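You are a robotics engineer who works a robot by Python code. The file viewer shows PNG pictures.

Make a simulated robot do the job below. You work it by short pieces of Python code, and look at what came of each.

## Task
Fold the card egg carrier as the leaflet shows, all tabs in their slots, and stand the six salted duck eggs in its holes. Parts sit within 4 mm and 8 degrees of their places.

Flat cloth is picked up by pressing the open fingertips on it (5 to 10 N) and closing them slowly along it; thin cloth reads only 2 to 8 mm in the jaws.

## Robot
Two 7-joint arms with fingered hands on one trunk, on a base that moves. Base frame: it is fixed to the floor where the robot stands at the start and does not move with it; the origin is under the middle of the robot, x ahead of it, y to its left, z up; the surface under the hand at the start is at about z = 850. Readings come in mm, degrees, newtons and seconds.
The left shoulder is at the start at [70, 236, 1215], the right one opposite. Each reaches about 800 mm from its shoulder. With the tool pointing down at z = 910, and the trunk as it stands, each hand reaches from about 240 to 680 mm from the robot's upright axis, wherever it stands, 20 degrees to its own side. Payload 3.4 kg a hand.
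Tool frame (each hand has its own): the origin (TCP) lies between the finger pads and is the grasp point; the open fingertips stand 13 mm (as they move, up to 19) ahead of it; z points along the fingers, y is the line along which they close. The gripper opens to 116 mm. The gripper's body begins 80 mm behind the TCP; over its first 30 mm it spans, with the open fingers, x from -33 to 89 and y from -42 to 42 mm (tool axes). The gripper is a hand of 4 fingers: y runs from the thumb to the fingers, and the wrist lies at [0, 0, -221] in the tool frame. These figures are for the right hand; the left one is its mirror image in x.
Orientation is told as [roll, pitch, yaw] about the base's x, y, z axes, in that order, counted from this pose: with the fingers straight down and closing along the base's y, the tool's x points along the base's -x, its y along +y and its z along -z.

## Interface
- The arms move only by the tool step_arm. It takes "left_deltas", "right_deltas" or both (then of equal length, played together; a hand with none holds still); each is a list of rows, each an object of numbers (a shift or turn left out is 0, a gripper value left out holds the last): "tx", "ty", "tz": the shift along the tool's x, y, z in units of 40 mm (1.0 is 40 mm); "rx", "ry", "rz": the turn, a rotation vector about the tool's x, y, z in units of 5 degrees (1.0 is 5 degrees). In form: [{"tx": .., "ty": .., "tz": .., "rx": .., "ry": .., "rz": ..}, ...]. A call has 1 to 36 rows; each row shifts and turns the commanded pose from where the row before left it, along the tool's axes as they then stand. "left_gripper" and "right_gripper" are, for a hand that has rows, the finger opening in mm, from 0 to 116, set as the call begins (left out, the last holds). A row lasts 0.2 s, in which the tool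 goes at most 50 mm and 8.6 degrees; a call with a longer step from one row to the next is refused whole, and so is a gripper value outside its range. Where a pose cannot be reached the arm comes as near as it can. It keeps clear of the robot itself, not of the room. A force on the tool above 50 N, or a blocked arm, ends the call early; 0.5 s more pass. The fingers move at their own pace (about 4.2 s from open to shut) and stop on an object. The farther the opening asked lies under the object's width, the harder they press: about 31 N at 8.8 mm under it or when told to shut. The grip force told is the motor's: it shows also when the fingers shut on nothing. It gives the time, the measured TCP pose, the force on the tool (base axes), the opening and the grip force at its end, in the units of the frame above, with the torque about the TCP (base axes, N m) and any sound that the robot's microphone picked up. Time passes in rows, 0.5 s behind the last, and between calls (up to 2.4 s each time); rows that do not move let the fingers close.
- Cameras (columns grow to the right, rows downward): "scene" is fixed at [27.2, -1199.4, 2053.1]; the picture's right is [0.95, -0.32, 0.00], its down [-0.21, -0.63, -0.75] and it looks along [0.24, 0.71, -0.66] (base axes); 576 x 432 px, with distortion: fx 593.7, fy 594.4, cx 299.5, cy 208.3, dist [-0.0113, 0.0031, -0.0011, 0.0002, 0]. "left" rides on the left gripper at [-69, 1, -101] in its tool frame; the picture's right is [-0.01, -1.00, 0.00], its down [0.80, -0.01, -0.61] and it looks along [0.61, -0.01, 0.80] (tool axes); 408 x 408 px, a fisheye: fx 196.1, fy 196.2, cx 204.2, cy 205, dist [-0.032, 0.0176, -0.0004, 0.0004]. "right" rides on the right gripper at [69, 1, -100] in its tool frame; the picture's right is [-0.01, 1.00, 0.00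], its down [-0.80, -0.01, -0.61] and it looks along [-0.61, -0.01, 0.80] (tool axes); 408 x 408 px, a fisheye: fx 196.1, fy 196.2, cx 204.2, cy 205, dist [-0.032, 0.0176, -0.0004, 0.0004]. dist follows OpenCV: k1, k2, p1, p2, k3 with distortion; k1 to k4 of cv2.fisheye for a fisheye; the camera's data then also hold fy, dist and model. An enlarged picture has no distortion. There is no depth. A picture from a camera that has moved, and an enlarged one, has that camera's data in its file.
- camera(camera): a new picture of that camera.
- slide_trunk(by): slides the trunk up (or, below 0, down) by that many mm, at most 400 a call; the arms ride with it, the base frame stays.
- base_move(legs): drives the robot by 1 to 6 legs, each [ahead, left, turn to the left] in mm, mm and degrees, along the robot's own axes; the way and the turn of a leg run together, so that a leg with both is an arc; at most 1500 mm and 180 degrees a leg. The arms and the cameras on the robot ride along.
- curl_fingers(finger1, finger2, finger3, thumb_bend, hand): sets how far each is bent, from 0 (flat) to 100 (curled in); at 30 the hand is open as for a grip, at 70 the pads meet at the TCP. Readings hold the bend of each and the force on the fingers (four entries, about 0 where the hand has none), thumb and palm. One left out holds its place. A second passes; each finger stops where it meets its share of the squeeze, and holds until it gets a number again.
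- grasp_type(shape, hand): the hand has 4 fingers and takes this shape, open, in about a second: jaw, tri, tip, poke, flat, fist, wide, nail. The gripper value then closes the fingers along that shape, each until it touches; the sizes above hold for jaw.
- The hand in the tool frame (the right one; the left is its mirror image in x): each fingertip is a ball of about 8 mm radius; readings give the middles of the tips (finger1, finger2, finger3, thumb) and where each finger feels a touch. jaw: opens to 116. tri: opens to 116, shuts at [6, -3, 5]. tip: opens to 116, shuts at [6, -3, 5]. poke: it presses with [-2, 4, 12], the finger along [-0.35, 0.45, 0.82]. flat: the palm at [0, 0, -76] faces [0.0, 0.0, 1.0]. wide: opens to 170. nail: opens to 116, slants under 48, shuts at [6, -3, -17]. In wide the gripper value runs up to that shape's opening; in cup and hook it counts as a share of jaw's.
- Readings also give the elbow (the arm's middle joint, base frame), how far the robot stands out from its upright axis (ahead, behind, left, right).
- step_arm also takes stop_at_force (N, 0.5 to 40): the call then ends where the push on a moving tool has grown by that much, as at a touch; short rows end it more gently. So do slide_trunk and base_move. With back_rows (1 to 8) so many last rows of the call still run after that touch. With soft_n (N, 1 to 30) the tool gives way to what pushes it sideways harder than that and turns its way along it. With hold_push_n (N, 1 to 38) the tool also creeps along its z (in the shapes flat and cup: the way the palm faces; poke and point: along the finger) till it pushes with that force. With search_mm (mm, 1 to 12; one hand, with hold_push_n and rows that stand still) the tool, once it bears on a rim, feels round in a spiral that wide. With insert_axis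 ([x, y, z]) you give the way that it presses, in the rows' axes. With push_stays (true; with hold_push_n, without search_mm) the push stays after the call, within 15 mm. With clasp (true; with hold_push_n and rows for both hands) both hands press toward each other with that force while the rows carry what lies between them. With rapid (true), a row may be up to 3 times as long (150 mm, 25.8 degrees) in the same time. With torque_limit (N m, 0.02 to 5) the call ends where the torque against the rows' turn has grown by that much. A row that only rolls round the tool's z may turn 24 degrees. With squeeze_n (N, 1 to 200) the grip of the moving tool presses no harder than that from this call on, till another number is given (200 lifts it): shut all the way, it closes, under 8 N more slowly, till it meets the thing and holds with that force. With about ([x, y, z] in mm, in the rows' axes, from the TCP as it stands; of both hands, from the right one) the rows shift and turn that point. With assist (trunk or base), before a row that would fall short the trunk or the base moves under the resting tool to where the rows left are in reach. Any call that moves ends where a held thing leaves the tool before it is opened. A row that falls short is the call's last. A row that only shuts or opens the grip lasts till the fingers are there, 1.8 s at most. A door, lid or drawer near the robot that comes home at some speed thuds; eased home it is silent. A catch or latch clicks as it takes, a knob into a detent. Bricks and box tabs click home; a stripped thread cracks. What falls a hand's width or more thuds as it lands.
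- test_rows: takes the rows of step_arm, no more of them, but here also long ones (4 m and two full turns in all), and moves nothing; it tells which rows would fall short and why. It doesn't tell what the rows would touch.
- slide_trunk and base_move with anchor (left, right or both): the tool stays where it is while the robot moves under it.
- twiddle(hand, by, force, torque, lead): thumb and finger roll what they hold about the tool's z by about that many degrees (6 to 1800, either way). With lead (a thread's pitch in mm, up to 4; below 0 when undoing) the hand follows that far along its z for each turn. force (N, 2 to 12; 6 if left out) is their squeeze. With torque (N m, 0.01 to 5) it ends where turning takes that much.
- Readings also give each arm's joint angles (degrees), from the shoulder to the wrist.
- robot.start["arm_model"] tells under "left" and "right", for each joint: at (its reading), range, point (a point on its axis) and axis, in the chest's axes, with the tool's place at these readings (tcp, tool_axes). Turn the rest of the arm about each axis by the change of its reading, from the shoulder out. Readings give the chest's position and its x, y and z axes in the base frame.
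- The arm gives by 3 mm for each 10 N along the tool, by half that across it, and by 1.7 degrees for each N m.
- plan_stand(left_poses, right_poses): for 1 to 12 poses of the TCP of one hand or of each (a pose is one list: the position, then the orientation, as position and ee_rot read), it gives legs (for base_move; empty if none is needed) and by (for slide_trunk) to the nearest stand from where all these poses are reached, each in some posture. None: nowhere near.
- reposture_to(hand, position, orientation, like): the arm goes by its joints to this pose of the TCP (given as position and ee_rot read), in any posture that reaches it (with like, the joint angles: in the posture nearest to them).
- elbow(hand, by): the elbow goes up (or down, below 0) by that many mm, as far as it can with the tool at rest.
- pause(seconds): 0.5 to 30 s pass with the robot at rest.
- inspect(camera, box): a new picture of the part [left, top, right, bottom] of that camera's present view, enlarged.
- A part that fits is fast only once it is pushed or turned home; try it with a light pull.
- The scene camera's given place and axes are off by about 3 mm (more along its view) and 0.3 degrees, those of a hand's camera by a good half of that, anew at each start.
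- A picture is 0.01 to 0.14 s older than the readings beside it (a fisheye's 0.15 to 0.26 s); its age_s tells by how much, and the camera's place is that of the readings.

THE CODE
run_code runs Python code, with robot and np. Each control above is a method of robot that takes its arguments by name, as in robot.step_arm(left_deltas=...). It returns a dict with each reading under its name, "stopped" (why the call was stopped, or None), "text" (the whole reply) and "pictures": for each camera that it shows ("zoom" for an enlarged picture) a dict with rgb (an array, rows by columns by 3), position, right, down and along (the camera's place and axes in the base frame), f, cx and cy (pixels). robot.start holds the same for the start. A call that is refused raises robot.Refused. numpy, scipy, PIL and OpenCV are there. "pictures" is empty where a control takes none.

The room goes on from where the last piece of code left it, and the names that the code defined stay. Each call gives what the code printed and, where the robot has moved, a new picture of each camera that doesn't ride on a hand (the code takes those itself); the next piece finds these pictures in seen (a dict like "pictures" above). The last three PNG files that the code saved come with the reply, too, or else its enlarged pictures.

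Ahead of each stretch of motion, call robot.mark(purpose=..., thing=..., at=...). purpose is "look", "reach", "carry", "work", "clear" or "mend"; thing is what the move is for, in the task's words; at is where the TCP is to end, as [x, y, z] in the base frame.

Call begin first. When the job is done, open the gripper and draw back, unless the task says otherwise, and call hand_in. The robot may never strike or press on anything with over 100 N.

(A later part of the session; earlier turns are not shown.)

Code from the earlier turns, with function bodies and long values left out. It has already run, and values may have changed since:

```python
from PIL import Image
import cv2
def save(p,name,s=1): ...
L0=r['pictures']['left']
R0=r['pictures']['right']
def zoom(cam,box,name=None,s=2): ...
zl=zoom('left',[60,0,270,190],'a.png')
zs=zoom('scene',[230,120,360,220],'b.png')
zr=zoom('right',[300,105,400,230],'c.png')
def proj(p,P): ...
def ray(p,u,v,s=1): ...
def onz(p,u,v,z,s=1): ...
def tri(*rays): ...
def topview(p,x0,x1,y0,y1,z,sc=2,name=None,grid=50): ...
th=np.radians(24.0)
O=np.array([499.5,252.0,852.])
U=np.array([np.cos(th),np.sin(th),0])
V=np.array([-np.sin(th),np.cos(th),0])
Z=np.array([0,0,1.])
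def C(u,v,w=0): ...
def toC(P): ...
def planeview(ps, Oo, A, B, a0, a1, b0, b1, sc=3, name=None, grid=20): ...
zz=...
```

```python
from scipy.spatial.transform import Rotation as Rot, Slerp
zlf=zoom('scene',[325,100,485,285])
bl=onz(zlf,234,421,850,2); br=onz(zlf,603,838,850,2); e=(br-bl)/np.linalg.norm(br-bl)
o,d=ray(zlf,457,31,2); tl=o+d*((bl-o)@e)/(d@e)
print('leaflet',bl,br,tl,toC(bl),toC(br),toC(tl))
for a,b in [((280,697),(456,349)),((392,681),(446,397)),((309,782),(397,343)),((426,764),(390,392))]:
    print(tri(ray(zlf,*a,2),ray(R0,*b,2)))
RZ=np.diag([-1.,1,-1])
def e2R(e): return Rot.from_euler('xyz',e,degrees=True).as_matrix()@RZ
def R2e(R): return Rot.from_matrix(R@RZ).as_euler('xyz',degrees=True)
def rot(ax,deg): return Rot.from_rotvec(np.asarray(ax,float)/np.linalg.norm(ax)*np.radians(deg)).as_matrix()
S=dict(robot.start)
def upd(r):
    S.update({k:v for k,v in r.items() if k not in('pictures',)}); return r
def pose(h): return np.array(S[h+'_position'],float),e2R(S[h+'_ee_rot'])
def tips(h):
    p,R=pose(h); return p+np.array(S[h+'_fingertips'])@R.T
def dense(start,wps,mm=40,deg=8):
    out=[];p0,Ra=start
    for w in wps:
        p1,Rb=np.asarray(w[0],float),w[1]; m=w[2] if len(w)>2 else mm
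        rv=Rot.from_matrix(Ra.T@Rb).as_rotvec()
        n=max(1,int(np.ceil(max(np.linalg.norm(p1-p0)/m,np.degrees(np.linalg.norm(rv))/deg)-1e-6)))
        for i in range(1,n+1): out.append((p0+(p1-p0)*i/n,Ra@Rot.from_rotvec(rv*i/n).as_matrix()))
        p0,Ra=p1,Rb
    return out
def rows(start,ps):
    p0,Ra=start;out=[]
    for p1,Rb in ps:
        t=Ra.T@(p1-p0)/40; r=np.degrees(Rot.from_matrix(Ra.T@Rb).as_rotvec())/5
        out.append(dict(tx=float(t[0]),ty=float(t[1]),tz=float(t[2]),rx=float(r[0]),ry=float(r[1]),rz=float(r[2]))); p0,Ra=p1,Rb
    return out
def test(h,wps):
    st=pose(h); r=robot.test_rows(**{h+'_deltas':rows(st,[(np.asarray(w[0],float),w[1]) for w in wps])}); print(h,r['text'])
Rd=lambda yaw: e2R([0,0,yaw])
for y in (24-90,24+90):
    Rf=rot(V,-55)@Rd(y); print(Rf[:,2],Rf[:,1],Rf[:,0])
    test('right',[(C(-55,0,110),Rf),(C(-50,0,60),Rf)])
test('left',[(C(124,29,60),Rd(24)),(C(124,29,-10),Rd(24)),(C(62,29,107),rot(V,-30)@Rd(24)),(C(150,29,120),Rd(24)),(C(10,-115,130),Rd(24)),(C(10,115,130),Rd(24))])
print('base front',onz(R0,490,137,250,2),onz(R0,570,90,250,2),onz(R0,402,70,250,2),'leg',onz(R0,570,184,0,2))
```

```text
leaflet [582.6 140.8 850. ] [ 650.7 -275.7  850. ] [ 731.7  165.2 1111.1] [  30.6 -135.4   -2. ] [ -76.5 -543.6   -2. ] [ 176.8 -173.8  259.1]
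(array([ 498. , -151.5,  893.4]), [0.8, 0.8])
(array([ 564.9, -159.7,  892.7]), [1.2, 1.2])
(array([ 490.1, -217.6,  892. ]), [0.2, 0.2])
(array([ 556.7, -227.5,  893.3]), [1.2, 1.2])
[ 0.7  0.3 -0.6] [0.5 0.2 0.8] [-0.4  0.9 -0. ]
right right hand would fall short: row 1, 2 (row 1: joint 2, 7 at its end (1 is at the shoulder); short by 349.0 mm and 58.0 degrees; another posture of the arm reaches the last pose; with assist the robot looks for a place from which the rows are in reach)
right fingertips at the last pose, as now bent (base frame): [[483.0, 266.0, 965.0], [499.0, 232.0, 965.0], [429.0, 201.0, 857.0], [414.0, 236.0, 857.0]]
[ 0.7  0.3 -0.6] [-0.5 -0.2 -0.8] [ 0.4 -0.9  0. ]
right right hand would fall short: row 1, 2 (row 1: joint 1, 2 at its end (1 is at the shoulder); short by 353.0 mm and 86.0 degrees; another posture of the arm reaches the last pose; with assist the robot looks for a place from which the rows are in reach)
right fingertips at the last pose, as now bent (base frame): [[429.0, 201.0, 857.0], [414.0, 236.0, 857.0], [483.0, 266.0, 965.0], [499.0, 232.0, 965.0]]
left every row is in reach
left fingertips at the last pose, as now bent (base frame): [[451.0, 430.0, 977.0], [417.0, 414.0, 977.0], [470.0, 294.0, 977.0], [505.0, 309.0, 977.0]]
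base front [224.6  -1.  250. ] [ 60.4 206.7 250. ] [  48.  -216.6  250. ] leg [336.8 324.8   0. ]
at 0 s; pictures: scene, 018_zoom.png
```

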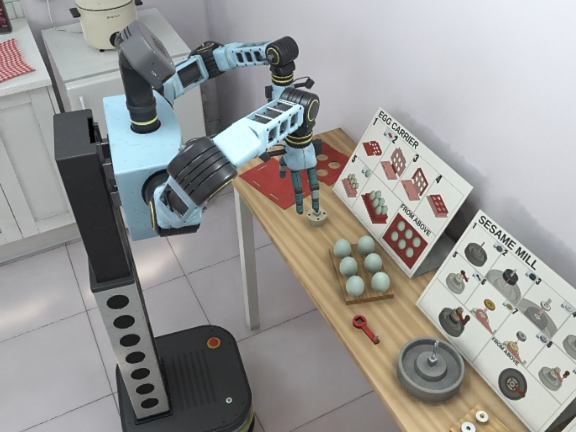

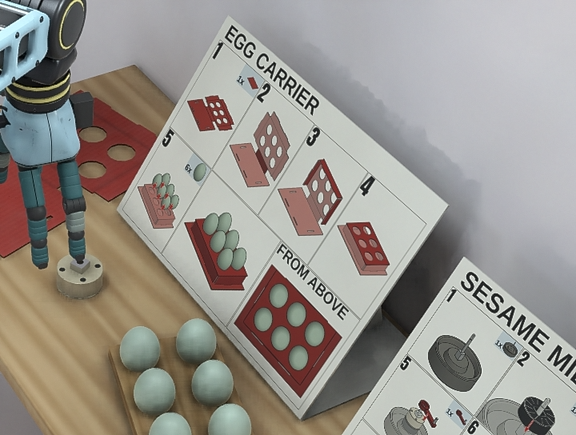

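```python
from scipy.optimize import least_squares
AM=robot.start['arm_model']
def fk(h,q,chest=None,pts=False):
    m=AM[h]; R=np.eye(3); t=np.zeros(3); P=[]
    for i in range(7):
        a=np.array(m['axis'][i]); p=np.array(m['point'][i]); P.append(R@p+t)
        Ri=rot(a,q[i]-m['at'][i]); t=t+R@(p-Ri@p); R=R@Ri
    p=R@np.array(m['tcp'])+t; Rt=R@np.array(m['tool_axes']).T
    cp,cR=chest if chest is not None else (np.array(S['chest position']),np.array(S['chest axes']).T)
    if pts: return np.array(P)@cR.T+cp
    return cR@p+cp,cR@Rt
def ik(h,p,R,q0,w=0.02,chest=None,marg=4):
    rg=np.array(AM[h]['range'])
    def f(q):
        pp,RR=fk(h,q,chest); return np.r_[pp-p,3*np.degrees(Rot.from_matrix(RR.T@R).as_rotvec()),w*(q-q0)]
    s=least_squares(f,np.clip(q0,rg[:,0]+marg+.1,rg[:,1]-marg-.1),bounds=(rg[:,0]+marg,rg[:,1]-marg),max_nfev=60)
    return s.x,np.linalg.norm(s.fun[:6])
print(fk('right',S['right_joint angles'])[0],fk('left',S['left_joint angles'])[0])
rng=np.random.default_rng(0)
for y in (24-90,24+90):
    Rf=rot(V,-55)@Rd(y); print('yaw',y)
    for k in range(14):
        rg=np.array(AM['right']['range']); q0=np.array(S['right_joint angles']) if k==0 else rng.uniform(rg[:,0],rg[:,1])
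        q,e_=ik('right',C(-50,0,62),Rf,q0)
        if e_<2: print(k,q,fk('right',q,pts=True)[3])
```

```text
[ 353.7 -203.9 1181.8] [ 435.3  184.  1100.9]
yaw -66
1 [  30.1  -16.3  -71.7   78.7  160.    68.8 -123.9] [ 205.6 -132.7  999.9]
7 [  75.2  -17.3 -110.7   78.8 -160.    68.8  -82.1] [ 312.3 -129.  1141.3]
8 [  75.2  -17.3 -110.7   78.8 -160.    68.7  -82. ] [ 312.3 -129.  1141.4]
9 [  75.2  -17.3 -110.7   78.8 -160.    68.8  -82.1] [ 312.3 -129.  1141.3]
10 [  22.9  -19.   -65.6   78.8  153.8   66.2 -130.6] [ 178.4 -122.   990.1]
yaw 114
5 [  22.9  -19.   -65.5   78.8  -26.2  -66.1 -130.7] [ 178.3 -122.   990. ]
6 [  79.7  -19.  -114.5   78.8 -156.    67.2  102.1] [ 314.  -122.  1159.3]
7 [ 23.  -19.  -65.6  78.8 153.8  66.2  49.4] [ 178.5 -122.   990.1]
12 [  79.7  -19.  -114.5   78.8 -156.    67.2  102.1] [ 314.  -122.  1159.3]
at 0 s; pictures: none, as the robot has not moved
```

```python
def follow(h,start,wps,q0,chest,pr=True):
    q=np.array(q0,float); st=start
    for w in wps:
        worst=0
        for p,R in dense(st,[w],60,15):
            q,e_=ik(h,p,R,q,chest=chest); worst=max(worst,e_)
        st=(np.asarray(w[0],float),w[1])
        if pr: print('  ',h,toC(w[0]),q,'err %.1f'%worst,'elbow',fk(h,q,chest,True)[3])
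    return q
for bx,by,bh in [(85,45,22)]:
    ch=(np.array([bx+3,by,1215.8]),rot(Z,bh))
    for y in (24-90,24+90):
        Rf=rot(V,-55)@Rd(y); print('yaw',y)
        q0=S['right_joint angles']
        follow('right',fk('right',q0,ch),[(C(-50,0,110),Rf),(C(-50,0,62),Rf),(C(-140,0,20),rot(V,-35)@Rd(y))],q0,ch)
        for k in range(10):
            rg=np.array(AM['right']['range']); q0=rng.uniform(rg[:,0],rg[:,1])
            q,e_=ik('right',C(-50,0,62),Rf,q0,chest=ch)
            if e_<2: print(k,q,fk('right',q,ch,pts=True)[3])
    q0=S['left_joint angles']
    follow('left',fk('left',q0,ch),[(C(124,29,60),Rd(24)),(C(124,29,-10),Rd(24)),(C(62,29,107),rot(V,-30)@Rd(24)),(C(130,29,140),Rd(24)),(C(10,-115,130),Rd(24)),(C(10,115,130),Rd(24))],q0,ch)
```

```text
yaw -66
   right [-50.   0. 110.] [-62.  143.   50.3 140.   31.3 -49.6 117.4] err 110.3 elbow [ 491.3 -205.2 1309.1]
   right [-50.   0.  62.] [-62.  143.   42.8 140.   22.7 -45.4 122.7] err 129.7 elbow [ 492.  -207.2 1306. ]
   right [-140.    0.   20.] [-62.  143.   41.4 140.   46.7 -34.4 112.2] err 135.2 elbow [ 492.1 -207.6 1305.4]
0 [-26.5 -19.  -45.2 115.7 -58.9 -56.8  31.2] [111.3 -83.4 981.2]
3 [-25.3 -17.9 -45.7 115.7 -58.4 -58.1  32.1] [116.6 -86.3 977.6]
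4 [  1.3   2.4 -60.2 115.7 -42.8 -81.7  52.4] [ 253.2 -128.6  942.1]
6 [  62.6   11.1 -105.1  115.7    4.3 -101.4  104.7] [ 470.8  -82.6 1084. ]
8 [  72.1    8.  -112.   115.7   12.6 -100.   113.8] [ 482.5  -62.7 1122. ]
yaw 114
   right [-50.   0. 110.] [ -62.   143.    50.3  140.  -148.7   49.6  117.4] err 110.4 elbow [ 491.3 -205.2 1309.1]
   right [-50.   0.  62.] [ -62.   143.    42.8  140.  -157.3   45.4  122.7] err 129.7 elbow [ 492.  -207.2 1306. ]
   right [-140.    0.   20.] [ -62.   143.    41.4  140.  -133.3   34.4  112.2] err 135.2 elbow [ 492.1 -207.6 1305.4]
0 [ 31.   12.9 -81.4 115.7 158.5  97.1  76.5] [ 385.7 -125.4  984.7]
1 [  80.4    4.1 -117.7  115.7 -160.    97.7  121.9] [ 485.8  -42.8 1157.8]
2 [ -12.1   -6.6  -52.1  115.7  -51.1  -70.9 -137.9] [ 183.  -113.2  949. ]
5 [  54.6   12.8  -99.1  115.7   -2.6 -101.5  -82.8] [ 455.3  -96.9 1054.4]
6 [ 31.8  13.  -82.  115.7 159.   97.3  77.1] [ 388.3 -124.8  986.4]
7 [-13.8  -8.  -51.1 115.7 127.8  69.3  40.7] [ 173.7 -110.1  951.6]
8 [ 111.3  -19.  -134.8  115.7   45.5  -78.4  -29. ] [ 422.5   42.4 1289.4]
   left [124.  29.  60.] [  75.2    8.4  -78.2   50.3 -107.2   88.   -47.3] err 0.0 elbow [ 305.2  400.4 1152.4]
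   left [124.  29. -10.] [  69.7    3.8  -80.4   40.2 -109.3   79.9  -51.5] err 0.0 elbow [ 306.5  377.  1125.9]
   left [ 62.  29. 107.] [  71.7   30.8  -82.1  107.6 -134.6   86.4  -12.6] err 0.0 elbow [ 239.6  485.5 1141.9]
   left [130.  29. 140.] [  80.8    7.7  -71.2   50.7 -108.2   97.6  -47.7] err 0.0 elbow [ 311.1  400.3 1182.1]
   left [  10. -115.  130.] [  76.2   -3.8  -73.7   67.2 -109.5  100.   -20.6] err 0.0 elbow [ 325.1  346.  1160. ]
   left [ 10. 115. 130.] [  69.    39.8  -66.9  102.5 -103.8  102.2  -30. ] err 0.0 elbow [ 204.3  513.7 1145.8]
at 0 s; pictures: none, as the robot has not moved
```

```python
bx,by,bh=55,55,15
ch=(np.array([bx+3,by,1215.8]),rot(Z,bh))
Rf=rot(V,-55)@Rd(24-90)
q0=np.array(S['right_joint angles'])
for like in ([1.3,2.4,-60,116,-43,-82,52],[25,12,-75,116,-25,-95,70],[-10,0,-50,116,-50,-70,40]):
    q1,e_=ik('right',C(-60,0,130),Rf,np.array(like,float),chest=ch); print(q1,e_)
    for t in np.linspace(0,1,7):
        q=q0+(q1-q0)*t; print('   ',fk('right',q,ch)[0],fk('right',q,ch,True)[3])
    follow('right',fk('right',q1,ch),[(C(-50,0,62),Rf),(C(-140,0,20),rot(V,-35)@Rd(-66)),(C(-140,-100,100),Rd(-66)),([500,-220,900],Rd(-36))],q1,ch)
q0=S['left_joint angles']
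follow('left',fk('left',q0,ch),[(C(124,29,60),Rd(24)),(C(124,29,-20),Rd(24)),(C(62,29,107),rot(V,-30)@Rd(24)),(C(130,29,140),Rd(24)),(C(10,-115,130),Rd(24)),(C(10,115,130),Rd(24))],q0,ch)
zoom('scene',[100,180,330,432],'a.png'); zoom('scene',[255,70,345,225],'b.png');
```

```text
[  7.4  -4.2 -59.4 119.6 -35.9 -87.5  40.1] 0.003955087189715724
    [ 449.9  -51.4 1182.6] [ 272.1 -298.2 1434.2]
    [ 531.7  -24.7 1174.4] [ 281.4 -378.6 1344.4]
    [ 612.6  -28.4 1159.7] [ 282.8 -412.1 1228.2]
    [ 662.4  -33.  1099. ] [ 277.3 -391.3 1109.2]
    [ 653.3   12.5 1009.9] [ 265.3 -320.9 1011.7]
    [575.5 116.3 955.1] [ 246.4 -216.2  955. ]
    [444.7 227.6 982. ] [220.7 -99.4 949.3]
   right [-50.   0.  62.] [  5.2   0.2 -59.2 111.3 -36.6 -76.8  48. ] err 0.0 elbow [ 216.4 -122.6  944.9]
   right [-140.    0.   20.] [ -3.5  -0.6 -59.9 117.9 -29.4 -91.9  42.6] err 0.0 elbow [ 175.3 -129.1  942.4]
   right [-140. -100.  100.] [ -11.2  -19.   -34.1  131.6  -29.  -111.     4.3] err 61.1 elbow [132.6 -61.5 962.7]
   right [-191.5 -431.4   48. ] [  11.2  -19.    34.6  125.6  -26.7 -111.   -86.6] err 57.1 elbow [237.5 -65.1 961.8]
[ 30.6   6.3 -72.4 119.6 -18.5 -98.3  60.8] 0.002911985162217314
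    [ 449.9  -51.4 1182.6] [ 272.1 -298.2 1434.2]
    [ 534.6  -22.7 1193.2] [ 272.2 -377.3 1353. ]
    [ 623.5  -33.2 1200.7] [ 279.1 -411.9 1246.5]
    [ 684.2  -42.1 1148.3] [ 294.5 -395.  1137.2]
    [ 681.9   13.7 1053.3] [ 313.8 -330.3 1047.7]
    [596.  129.  984.8] [ 328.3 -232.   994.6]
    [444.7 227.6 982. ] [ 327.9 -120.2  984.3]
   right [-50.   0.  62.] [ 27.5   9.6 -75.7 111.3 -21.7 -87.6  67.3] err 0.0 elbow [ 317.8 -138.7  976.2]
   right [-140.    0.   20.] [ 19.7   9.2 -74.6 117.9 -10.6 -99.9  64.3] err 0.0 elbow [ 285.4 -145.6  960.5]
   right [-140. -100.  100.] [  54.7   24.4  -65.1  117.8   64.3 -111.    72.5] err 0.0 elbow [ 419.  -185.3 1076.1]
   right [-191.5 -431.4   48. ] [ 40.2  90.3 -58.6 120.8  80.6 -74.3  -7.1] err 0.0 elbow [ 280.4 -413.2 1208. ]
[ -5.  -12.3 -54.  119.6 -44.  -78.9  29.8] 0.004455694059438642
    [ 449.9  -51.4 1182.6] [ 272.1 -298.2 1434.2]
    [ 528.5  -27.2 1162.6] [ 285.9 -380.3 1337.8]
    [ 602.   -26.9 1132.8] [ 282.5 -412.5 1214.2]
    [ 642.6  -24.8 1064.8] [ 262.9 -387.3 1090.4]
    [627.   21.4 980.4] [ 231.2 -310.5  993.6]
    [553.9 119.5 937.8] [ 193.8 -199.4  944.6]
    [444.7 227.6 982. ] [157.9 -78.8 953.2]
   right [-50.   0.  62.] [ -6.3  -7.7 -51.7 111.3 -43.5 -68.5  37.8] err 0.0 elbow [ 157.9 -101.6  947.6]
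   right [-140.    0.   20.] [-15.7  -8.7 -53.5 117.9 -38.5 -84.4  31.5] err 0.0 elbow [ 113.9 -108.   954.3]
   right [-140. -100.  100.] [ -11.2  -19.   -34.1  131.6  -29.  -111.     4.3] err 61.1 elbow [132.6 -61.5 962.7]
   right [-191.5 -431.4   48. ] [  11.2  -19.    34.6  125.6  -26.7 -111.   -86.6] err 57.1 elbow [237.5 -65.1 961.8]
   left [124.  29.  60.] [  75.    14.2  -76.8   50.7 -107.1   88.   -45.9] err 0.0 elbow [ 307.   407.6 1152.4]
   left [124.  29. -20.] [  68.9    8.4  -78.9   38.5 -109.1   78.6  -51.1] err 0.0 elbow [ 308.3  379.1 1122.8]
   left [ 62.  29. 107.] [  71.    35.7  -80.6  107.3 -134.5   86.9  -11. ] err 0.0 elbow [ 246.2  491.2 1143.5]
   left [130.  29. 140.] [  80.5   13.6  -70.1   51.1 -108.3   97.7  -46.4] err 0.0 elbow [ 312.9  407.3 1181.5]
   left [  10. -115.  130.] [  76.5    1.1  -72.4   65.8 -109.5   99.8  -20. ] err 0.0 elbow [ 327.   348.5 1161.3]
   left [ 10. 115. 130.] [  68.    45.4  -65.4  103.  -103.1  101.6  -28.1] err 0.0 elbow [ 209.2  522.8 1148.9]
at 0 s; pictures: a.png, b.png
```

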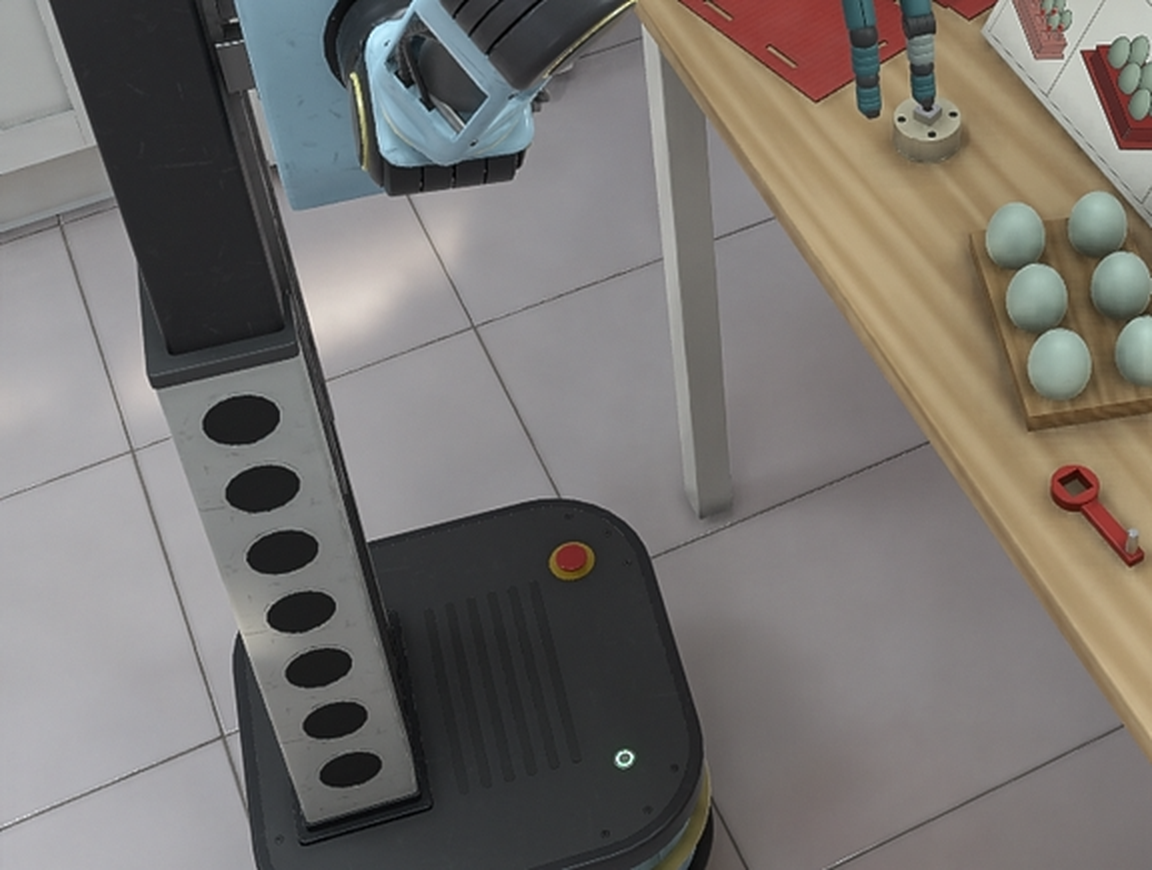

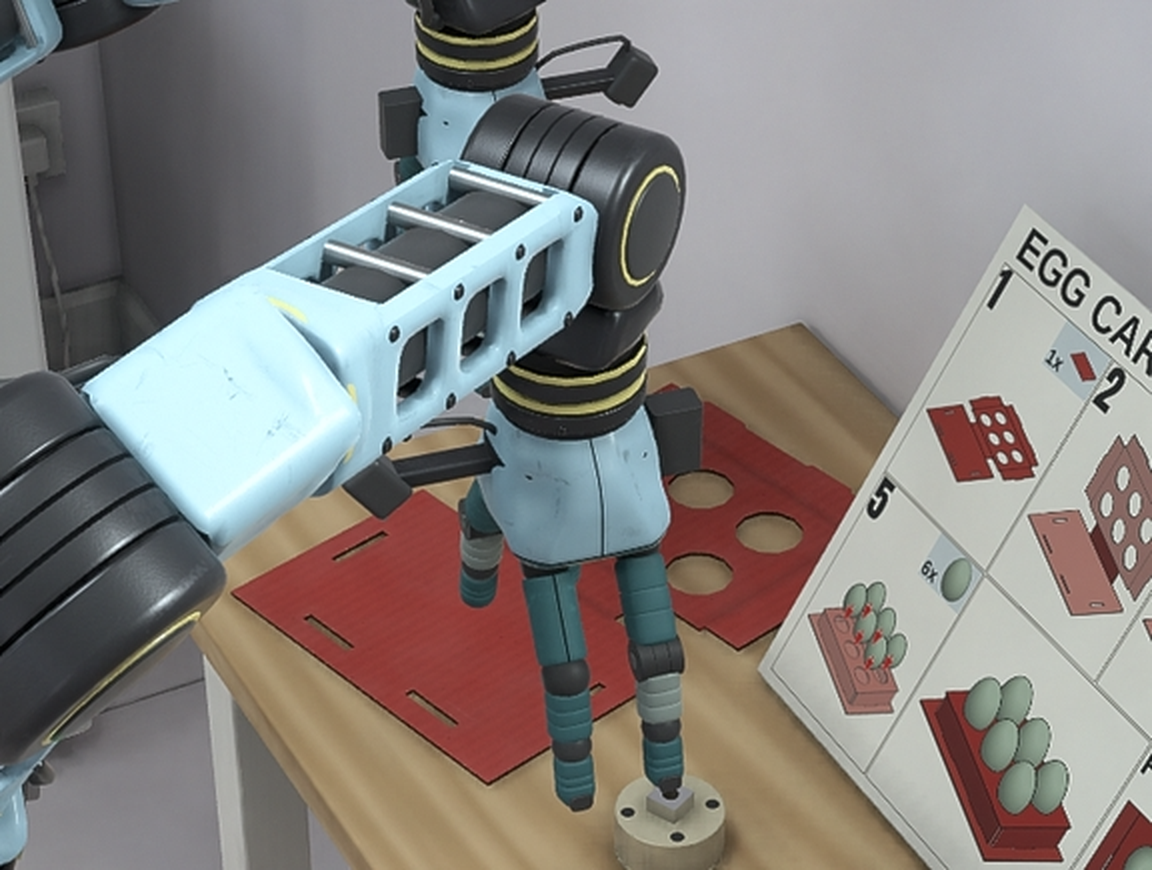

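```python
print('cabinet foot',onz(L0,130,245,0,2),onz(L0,168,340,0,2))
Pend=C(-90,-30,180)
q1,e_=ik('right',Pend,Rf,np.array([15,5,-65,120,-30,-90,50.]),chest=ch); print(q1,e_)
q0=np.array(S['right_joint angles'])
pa=fk('right',q0)[0]; pb,Rb=fk('right',q1)
for t in np.linspace(0,1,9):
    q=q0+(q1-q0)*t; p=fk('right',q)[0]; print('   ',p,np.linalg.norm(np.cross(p-pa,pb-pa))/np.linalg.norm(pb-pa),fk('right',q,None,True)[3])
print(pb,R2e(Rb))
# same wrist family, lower elbow
q2,e_=ik('right',C(-50,0,62),Rf,np.array([85,10,-110,116,-150,95,-60.]),chest=ch); print(q2,e_,fk('right',q2,ch,True)[3])
```

```text
cabinet foot [ 334.8 1190.1    0. ] [ -70.1 1120.3    0. ]
[  17.2    1.9  -63.1  132.3  -28.6 -103.    42.1] 0.003448965160516919
    [ 353.7 -203.9 1181.8] 0.0 [ 118.7 -396.2 1433.9]
    [ 414.6 -188.8 1175.9] 57.933122727772385 [ 106.3 -458.2 1373.5]
    [ 474.5 -190.7 1184.5] 118.42207353620459 [  99.  -497.4 1295.9]
    [ 524.  -208.7 1181.7] 169.03754899613534 [  99.  -509.3 1209.6]
    [ 555.6 -221.7 1151.1] 202.55700164759097 [ 106.5 -492.6 1124.4]
    [ 563.2 -203.7 1097.9] 212.5789530672689 [ 120.2 -449.4 1050. ]
    [ 540.9 -143.5 1045.5] 186.0600571734104 [ 137.  -384.5  994.3]
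    [ 484.3  -54.3 1019.4] 112.82995589529675 [ 152.8 -304.9  962.8]
    [ 395.6   32.6 1031.1] 0.0 [ 163.5 -219.1  957.7]
[ 395.6   32.6 1031.1] [ 54.9   0.  -81. ]
[  83.2    2.2 -118.3  111.3 -160.    88.4  -62. ] 0.0026739460121325558 [ 441.8  -71.3 1170.5]
at 0 s; pictures: none, as the robot has not moved
```

```python
def show(r=None,hs=('left','right')):
    if r is not None:
        print('stopped:',r['stopped'],'t',r.get('time_s'))
        for k in r:
            if 'sound' in k or 'heard' in k: print(k,r[k])
        known=set(robot.start.keys())
        ex={k:r[k] for k in r if k not in known}
        if ex: print(ex)
    for h in hs:
        F=np.array(S[h+'_contact_force']); print(h,'C',toC(S[h+'_position']),'rot',S[h+'_ee_rot'],'F(uvz)',np.array([F@U,F@V,F[2]]),'M',S[h+'_moment'],'w',S[h+'_grip_width'],'gf',S[h+'_grip_force'],'ff',S[h+'_finger forces'])
robot.mark(purpose='reach',thing='card egg carrier (hold its base)',at=[float(x) for x in C(-55,0,62)])
try:
    r=upd(robot.reposture_to(hand='right',position=[float(x) for x in pb],orientation=[float(x) for x in R2e(Rb)],like=[float(x) for x in q1])); print(r['text'])
except robot.Refused as ex: print('refused',ex)
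```

```text
refused it found no way there; nothing moved
at 0 s; pictures: scene
```

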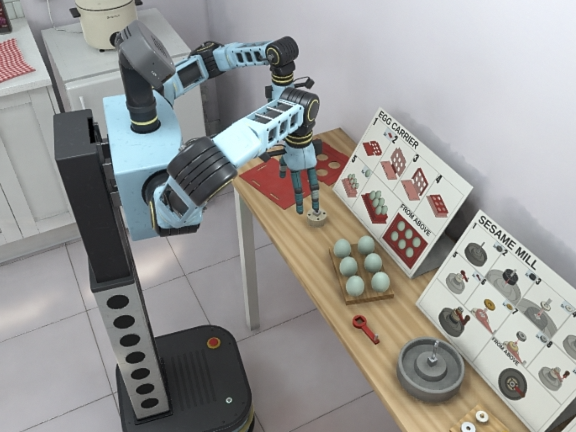

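```python
pb=np.array([465,-50,1050.]); Rb=e2R([62,0,-86])
q1,e_=ik('right',pb,Rb,np.array([15,15,-60,120,-30,-70,60.])); print(q1,e_)
dev=0
for t in np.linspace(0,1,9):
    q=q0+(q1-q0)*t; p=fk('right',q)[0]; dd=np.linalg.norm(np.cross(p-pa,pb-pa))/np.linalg.norm(pb-pa); dev=max(dev,dd); print('   ',p,round(dd),fk('right',q,None,True)[3])
if dev<190:
    try:
        r=upd(robot.reposture_to(hand='right',position=[float(x) for x in pb],orientation=[float(x) for x in R2e(Rb)],like=[float(x) for x in q1])); print(r['text'])
    except robot.Refused as ex: print('refused',ex)
```

```text
[ 20.6  16.2 -50.6 136.  -19.9 -94.   44.5] 0.007807344078991501
    [ 353.7 -203.9 1181.8] 0 [ 118.7 -396.2 1433.9]
    [ 406.8 -181.6 1181.8] 41 [ 105.3 -452.7 1381.3]
    [ 461.1 -176.2 1202.5] 97 [  97.5 -491.3 1313.9]
    [ 509.  -193.2 1219.8] 148 [  97.3 -508.6 1238.2]
    [ 544.7 -218.  1212.1] 183 [ 105.4 -503.  1161.1]
    [ 563.6 -225.9 1174.2] 191 [ 120.8 -475.1 1090.2]
    [ 560.4 -197.7 1119.7] 165 [ 141.  -427.4 1031.8]
    [ 528.7 -132.5 1072.1] 100 [ 162.7 -364.2  990.9]
    [ 465.  -50. 1050.] 0 [ 181.6 -290.8  970.5]
at 0 s; pictures: none, as the robot has not moved
```

```python
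pb=np.array([480,-60,1050.]); Rb=e2R([62,0,-86])
q1,e_=ik('right',pb,Rb,np.array([15,15,-55,130,-25,-80,50.])); print(q1,e_)
try:
    r=upd(robot.reposture_to(hand='right',position=[float(x) for x in pb],orientation=[float(x) for x in R2e(Rb)],like=[float(x) for x in q1])); print(r['text'])
except robot.Refused as ex: print('refused',ex)
```

```text
[ 19.6  16.2 -46.6 134.8 -17.8 -91.3  42.1] 0.004497996386203641
time_s: 4.4
left_position: [437.7, 183.1, 1099.8]
left_ee_rot: [0.0, 0.2, 0.1]
left_contact_force: [-0.4, 0.1, -0.8]
left_moment: [-0.01, 0.02, 0.0]
left_grip_width: 115.7
left_grip_force: 0.1
left_shape: jaw
left_bend: [30.0, 30.0, 30.0, 30.0]
left_finger forces: [0.0, 0.0, 0.0, 0.1, 0.1, 0.0]
left_fingertips: [[-19.3, 65.8, 5.1], [18.5, 66.8, 4.6], [19.1, -66.0, 5.0], [-19.0, -66.3, 5.2]]
left_joint angles: [83.4, 46.4, -63.0, 108.7, -87.2, 112.5, -28.1]
left_elbow: [276.3, 418.4, 1203.3]
right_position: [480.4, -60.6, 1049.0]
right_ee_rot: [62.1, 0.3, -85.7]
right_contact_force: [-0.7, 0.2, -0.2]
right_moment: [0.0, -0.02, -0.04]
right_grip_width: 116.1
right_grip_force: 0.0
right_shape: jaw
right_bend: [30.0, 30.0, 30.0, 30.0]
right_finger forces: [0.0, 0.1, 0.0, 0.0, 0.1, 0.0]
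right_fingertips: [[19.1, 66.0, 5.4], [-19.3, 66.0, 5.3], [-19.0, -65.5, 4.2], [18.6, -65.6, 5.1]]
right_joint angles: [54.8, 35.4, -74.0, 135.6, 2.8, -95.8, 75.6]
right_elbow: [271.8, -372.2, 1082.1]
trunk travel left (down, up): [-722.0, 218.0]
robot x, y, heading: [-1.9, -3.5, 0.2]
stands out: [533.0, 263.0, 490.0, 438.0]
chest position: [3.1, 0.7, 1216.2]
chest axes: [[1.0, 0.0, -0.0026], [0.0, 1.0, -0.0003], [0.0026, 0.0003, 1.0]]
at 4 s; pictures: scene
```

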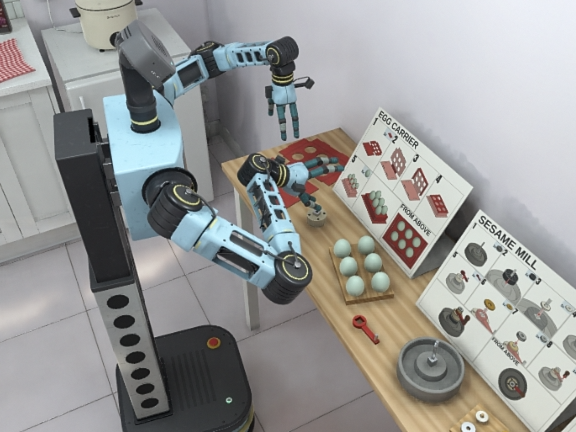

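```python
r=upd(robot.base_move(legs=[[62,48,15]])); show(r); print(S['robot x, y, heading'])
r=upd(robot.grasp_type(shape='nail',hand='left')); print(r['text'])
def cam(c,name=None,s=2):
    p=robot.camera(camera=c)['pictures'][c]
    if name: save(p,name,s)
    return p
L1=cam('left','a.png'); R1=cam('right','b.png')
test('left',[(C(124,29,50),Rd(24)),(C(124,29,-18),Rd(24))])
test('right',[(C(-55,0,100),Rf),(C(-55,0,60),Rf)])
```

```text
stopped: None t 6.4
left C [-26.6 111.8 246.3] rot [-0.1, 0.1, 14.8] F(uvz) [-0.8 -0.8  0.7] M [-0.04, 0.03, 0.0] w 115.7 gf 0.0 ff [0.0, 0.0, 0.0, 0.0, 0.0, 0.0]
right C [ -22.8 -136.2  197.9] rot [62.1, 0.0, -71.5] F(uvz) [-0.3 -0.1 -0.6] M [-0.01, 0.02, 0.0] w 116.1 gf 0.1 ff [0.1, 0.1, 0.0, 0.0, 0.0, 0.0]
[52.4, 55.7, 14.7]
time_s: 7.3
left_position: [430.2, 343.8, 1098.0]
left_ee_rot: [-0.1, 0.1, 14.8]
left_contact_force: [-0.3, 0.7, -0.4]
left_moment: [-0.03, 0.0, 0.03]
left_grip_width: 115.7
left_grip_force: 0.1
left_shape: nail
left_bend: [30.0, 30.0, 30.0, 30.0]
left_finger forces: [0.1, 0.1, 0.1, 0.0, 0.0, 0.1]
left_fingertips: [[-19.3, 65.8, 5.1], [18.5, 66.8, 4.6], [19.1, -66.0, 5.0], [-19.0, -66.3, 5.2]]
left_joint angles: [83.4, 46.4, -63.0, 108.7, -87.2, 112.5, -28.1]
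left_elbow: [216.5, 530.2, 1204.3]
right_position: [534.6, 118.7, 1049.6]
right_ee_rot: [62.1, 0.1, -71.4]
right_contact_force: [0.2, -0.9, 0.8]
right_moment: [-0.03, 0.0, 0.0]
right_grip_width: 116.1
right_grip_force: 0.1
right_shape: jaw
right_bend: [30.0, 30.0, 30.0, 30.0]
right_finger forces: [0.0, 0.0, 0.0, 0.0, 0.1, 0.0]
right_fingertips: [[19.1, 66.0, 5.4], [-19.3, 66.0, 5.3], [-19.0, -65.5, 4.2], [18.6, -65.6, 5.1]]
right_joint angles: [54.9, 34.9, -73.9, 135.3, 2.9, -96.5, 75.6]
right_elbow: [411.7, -232.5, 1083.4]
trunk travel left (down, up): [-722.0, 218.0]
robot x, y, heading: [52.5, 55.6, 14.7]
stands out: [534.0, 263.0, 490.0, 436.0]
chest position: [57.6, 57.8, 1215.2]
chest axes: [[0.9672, 0.2539, -0.0027], [-0.2539, 0.9672, -0.0004], [0.0025, 0.0011, 1.0]]
left every row is in reach
left fingertips at the last pose, as now bent (base frame): [[591.0, 397.0, 831.0], [556.0, 382.0, 831.0], [610.0, 261.0, 831.0], [645.0, 277.0, 831.0]]
right every row is in reach
right fingertips at the last pose, as now bent (base frame): [[479.0, 264.0, 964.0], [495.0, 230.0, 964.0], [425.0, 199.0, 856.0], [410.0, 234.0, 856.0]]
at 7 s; pictures: scene, a.png, b.png
```

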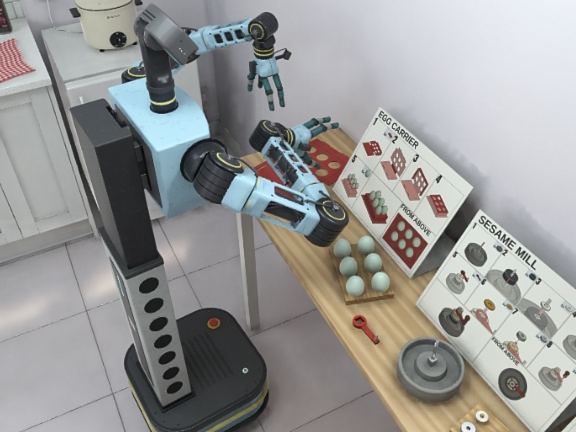

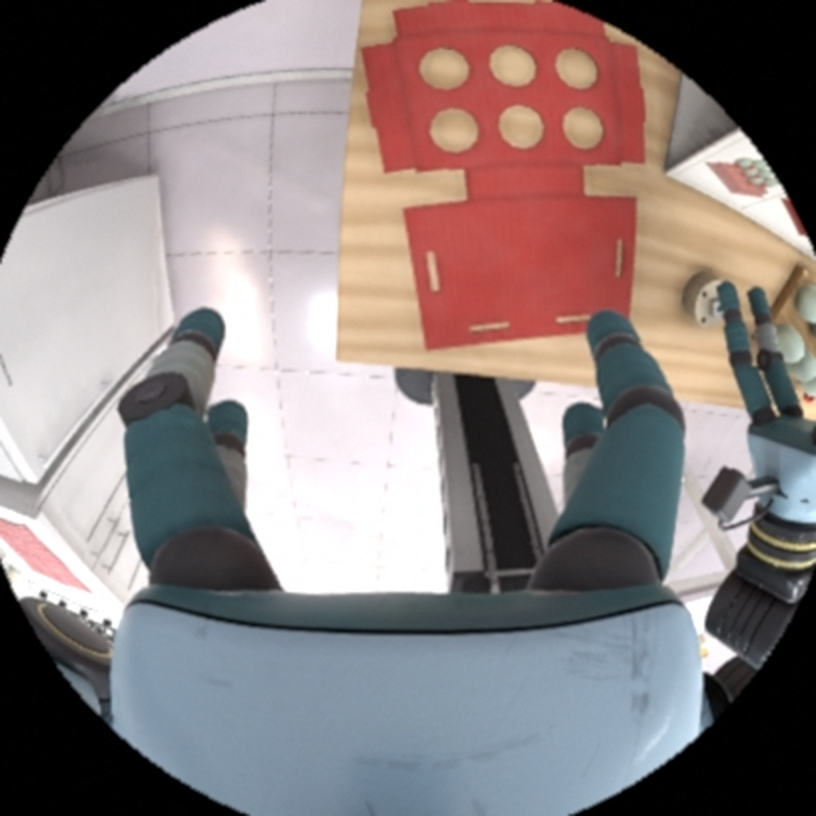

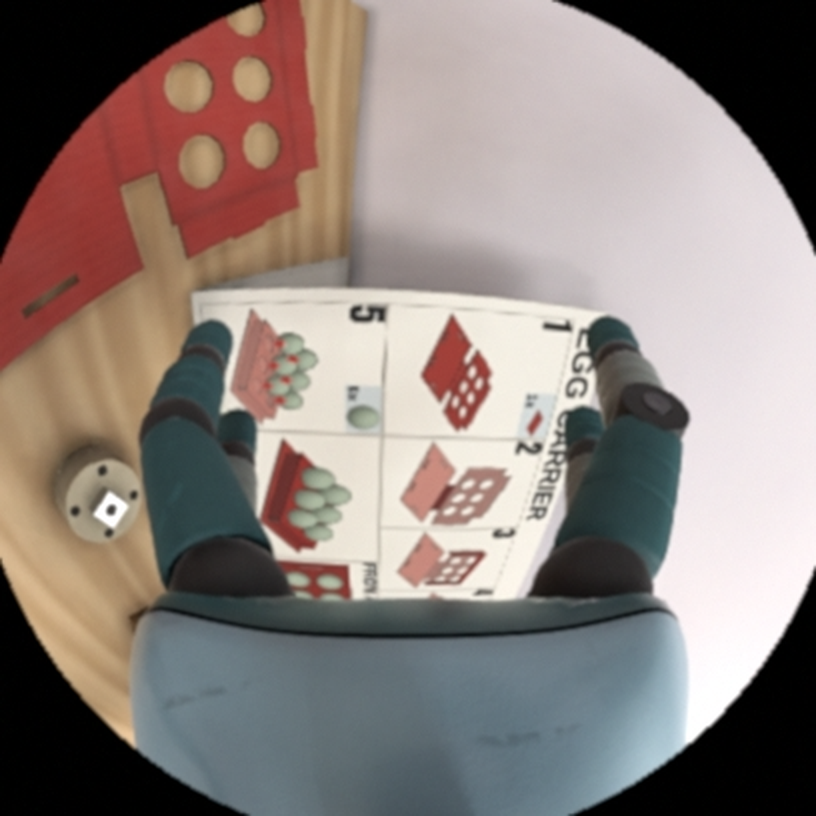

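```python
def resample(start,ps,n):
    allp=[start]+ps; t=np.linspace(0,1,len(allp)); tt=np.linspace(0,1,n+1)[1:]
    P=np.array([a[0] for a in allp]); sl=Slerp(t,Rot.from_matrix([a[1] for a in allp]))
    return [(np.array([np.interp(x,t,P[:,k]) for k in range(3)]),sl(x).as_matrix()) for x in tt]
CMD={}
def move(left=None,right=None,lg=None,rg=None,mm=35,deg=8,still=0,fromcmd=False,quiet=False,**kw):
    d={};st={}
    for h,w in (('left',left),('right',right)):
        if w is not None:
            st[h]=CMD[h] if fromcmd else pose(h); d[h]=dense(st[h],w,mm,deg)
    n=max(len(v) for v in d.values()); a={}
    for h in d:
        if 0<len(d[h])<n: d[h]=resample(st[h],d[h],n)
        a[h+'_deltas']=rows(st[h],d[h])+[dict(tx=0.0)]*(still+n-len(d[h]))
    if lg is not None: a['left_gripper']=lg
    if rg is not None: a['right_gripper']=rg
    r=upd(robot.step_arm(**a,**kw))
    for h in d: CMD[h]=(d[h][-1] if d[h] else st[h]) if not r['stopped'] else pose(h)
    if not quiet: show(r)
    return r
def mark(p,t,at): robot.mark(purpose=p,thing=t,at=[float(x) for x in at])
planeview([L1],O,U,V,-160,200,-160,160,2.5,'a.png');
mark('reach','card egg carrier',C(124,29,-10))
Rf=rot(V,-53)@Rd(24-90)
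r=move(left=[(C(60,75,200),Rd(20)),(C(110,38,120),Rd(24)),(C(118,32,45),Rd(24))],right=[(C(-50,-30,130),Rf),(C(-54,0,78),Rf)],lg=36,mm=22,still=2)
print(S['left_fingertips'],toC(tips('left')),toC(tips('right')),S['right_elbow'])
L2=cam('left','b.png'); R2=cam('right','c.png')
```

```text
stopped: None t 11.3
{'left_mean force': [0.28, 0.12, -0.4], 'right_mean force': [0.05, 0.12, -0.17], "left joints allow a turn about the tool's z of": [120.0, -220.0], "right joints allow a turn about the tool's z of": [130.0, -250.0]}
left C [121.3  30.5  46.4] rot [-0.2, 0.0, 24.2] F(uvz) [-0.2  0.5  0.3] M [0.01, 0.02, -0.02] w 35.9 gf 0.0 ff [0.1, 0.0, 0.0, 0.0, 0.1, 0.0]
right C [-52.9   0.5  78.9] rot [52.8, -0.2, -66.3] F(uvz) [ 0.  -0.4  0.4] M [0.04, -0.01, 0.03] w 116.1 gf 0.0 ff [0.0, 0.0, 0.0, 0.0, 0.1, 0.0]
[[-19.7, 23.7, -16.2], [19.5, 24.9, -16.2], [18.9, -24.9, -17.3], [-19.6, -25.4, -16.7]] [[140.9  54.3  62.5]
 [101.7  55.4  62.5]
 [102.5   5.6  63.8]
 [141.    5.2  63.2]] [[ -8.6  19.5 128.1]
 [ -8.9 -18.9 128.3]
 [-89.2 -18.5  24.3]
 [-88.4  19.   23.5]] [380.3, -128.0, 1031.5]
at 11 s; pictures: scene, a.png, b.png, c.png
```

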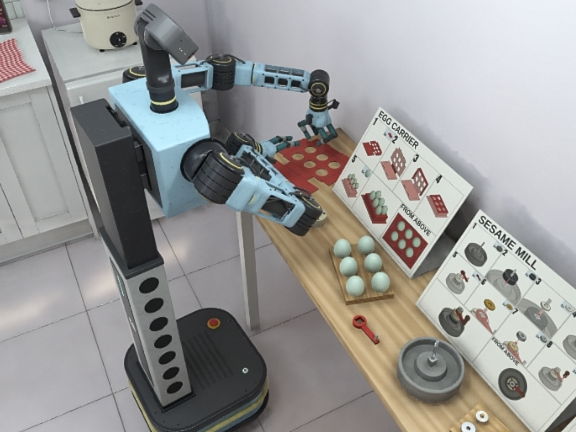

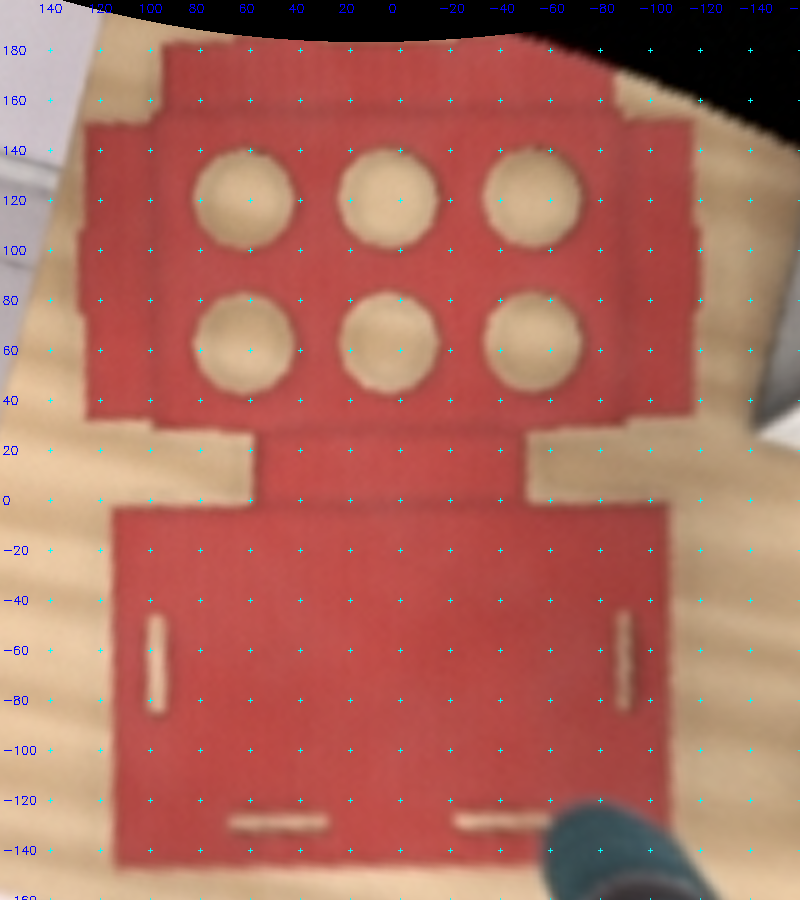

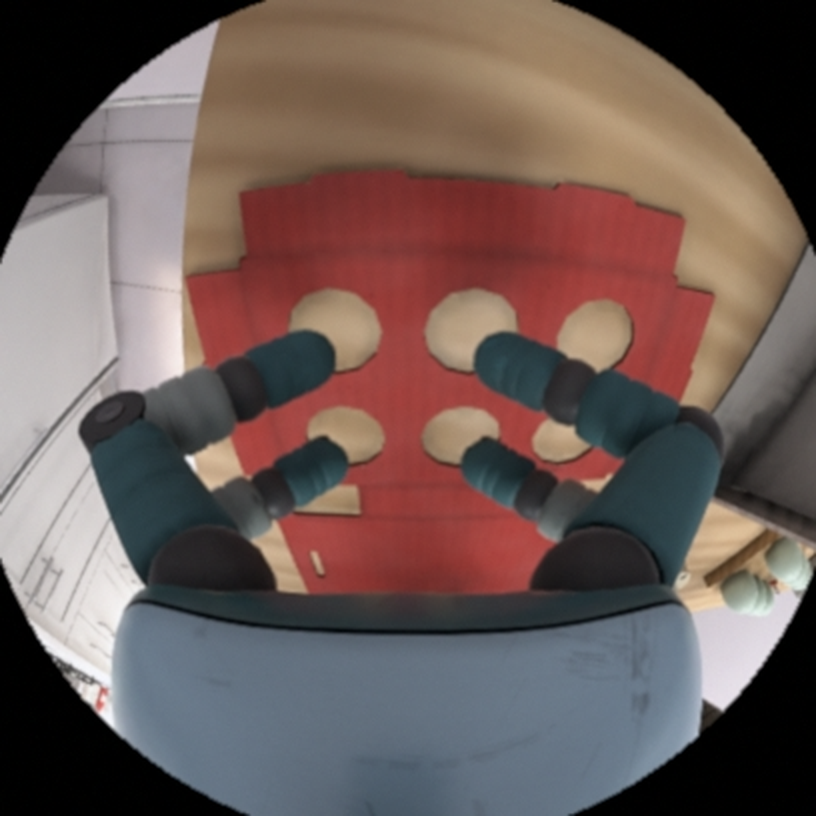

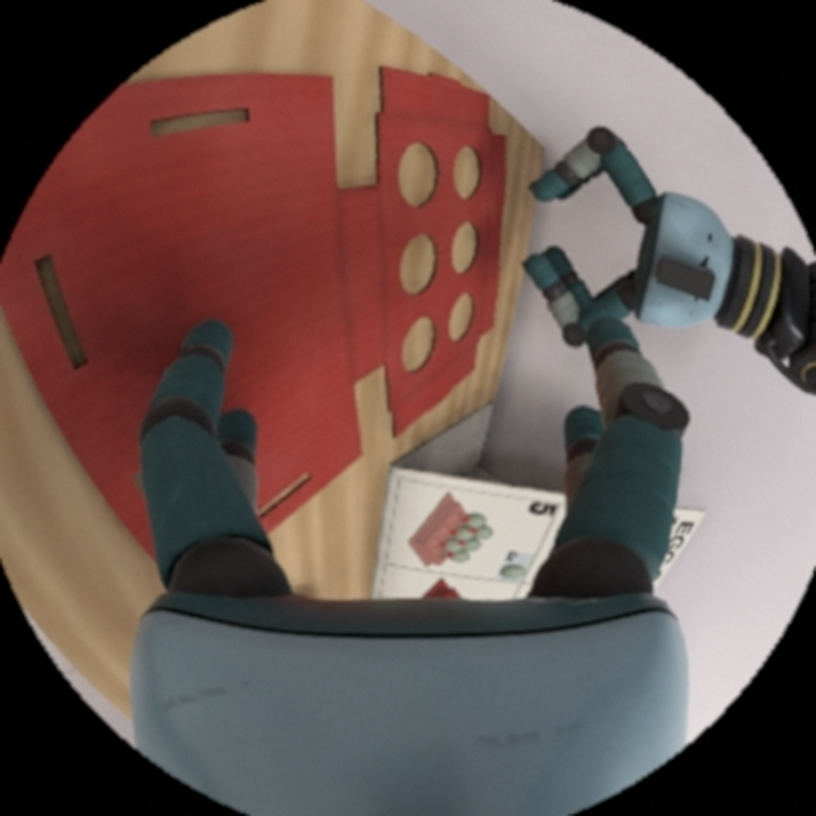

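```python
def redmask(rgb):
    a=np.asarray(rgb).astype(float); return (a[...,1]/(a[...,0]+1))<0.58
def holes_meas(p,z,pts,sc=4,rad=26):
    out=[]
    for (u,v) in pts:
        im=planeview(p,C(u,v,z),U,V,-rad,rad,-rad,rad,sc,None,0)
        m=(~redmask(im)).astype(np.uint8); n,lab,stt,cen=cv2.connectedComponentsWithStats(m)
        l=lab[rad*sc,rad*sc]
        if l==0: out.append([np.nan]*3); continue
        out.append([u+rad-(cen[l][1]+.5)/sc,v+rad-(cen[l][0]+.5)/sc,2*np.sqrt(stt[l,4]/np.pi)/sc])
    return np.array(out)
HP=[(u,v) for u in (65,123) for v in (60,2,-56)]
for nme,p in (('L0',L0),('L1',L1),('L2',L2),('R2',R2)):
    print(nme,holes_meas(p,-1,HP).round(1).tolist())
planeview([L2],O,U,V,-160,200,-160,160,2.5,'a.png');
planeview([R2],O,U,V,-160,200,-160,160,2.5,'b.png');
zoom('right',[255,60,345,180],'c.png');
```

```text
L0 [[65.8, 58.8, 40.9], [65.9, 0.7, 41.0], [66.1, -57.5, 41.0], [124.0, 58.8, 40.2], [124.0, 0.8, 40.6], [123.9, -57.3, 40.6]]
L1 [[62.5, 62.1, 41.5], [63.0, 4.0, 41.3], [63.4, -53.9, 41.0], [120.6, 62.3, 41.0], [120.8, 4.4, 41.3], [121.0, -53.6, 40.8]]
L2 [[59.4, 64.4, 43.4], [59.3, 0.0, 44.3], [69.4, -57.7, 51.5], [117.9, 64.6, 43.8], [117.7, -0.3, 45.1], [116.2, -54.0, 46.2]]
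R2 [[61.4, 57.7, 39.3], [61.5, -0.1, 39.3], [61.4, -57.5, 39.3], [119.2, 57.8, 39.1], [119.0, 0.2, 39.9], [118.5, -57.0, 39.4]]
at 11 s; pictures: a.png, b.png, c.png
```

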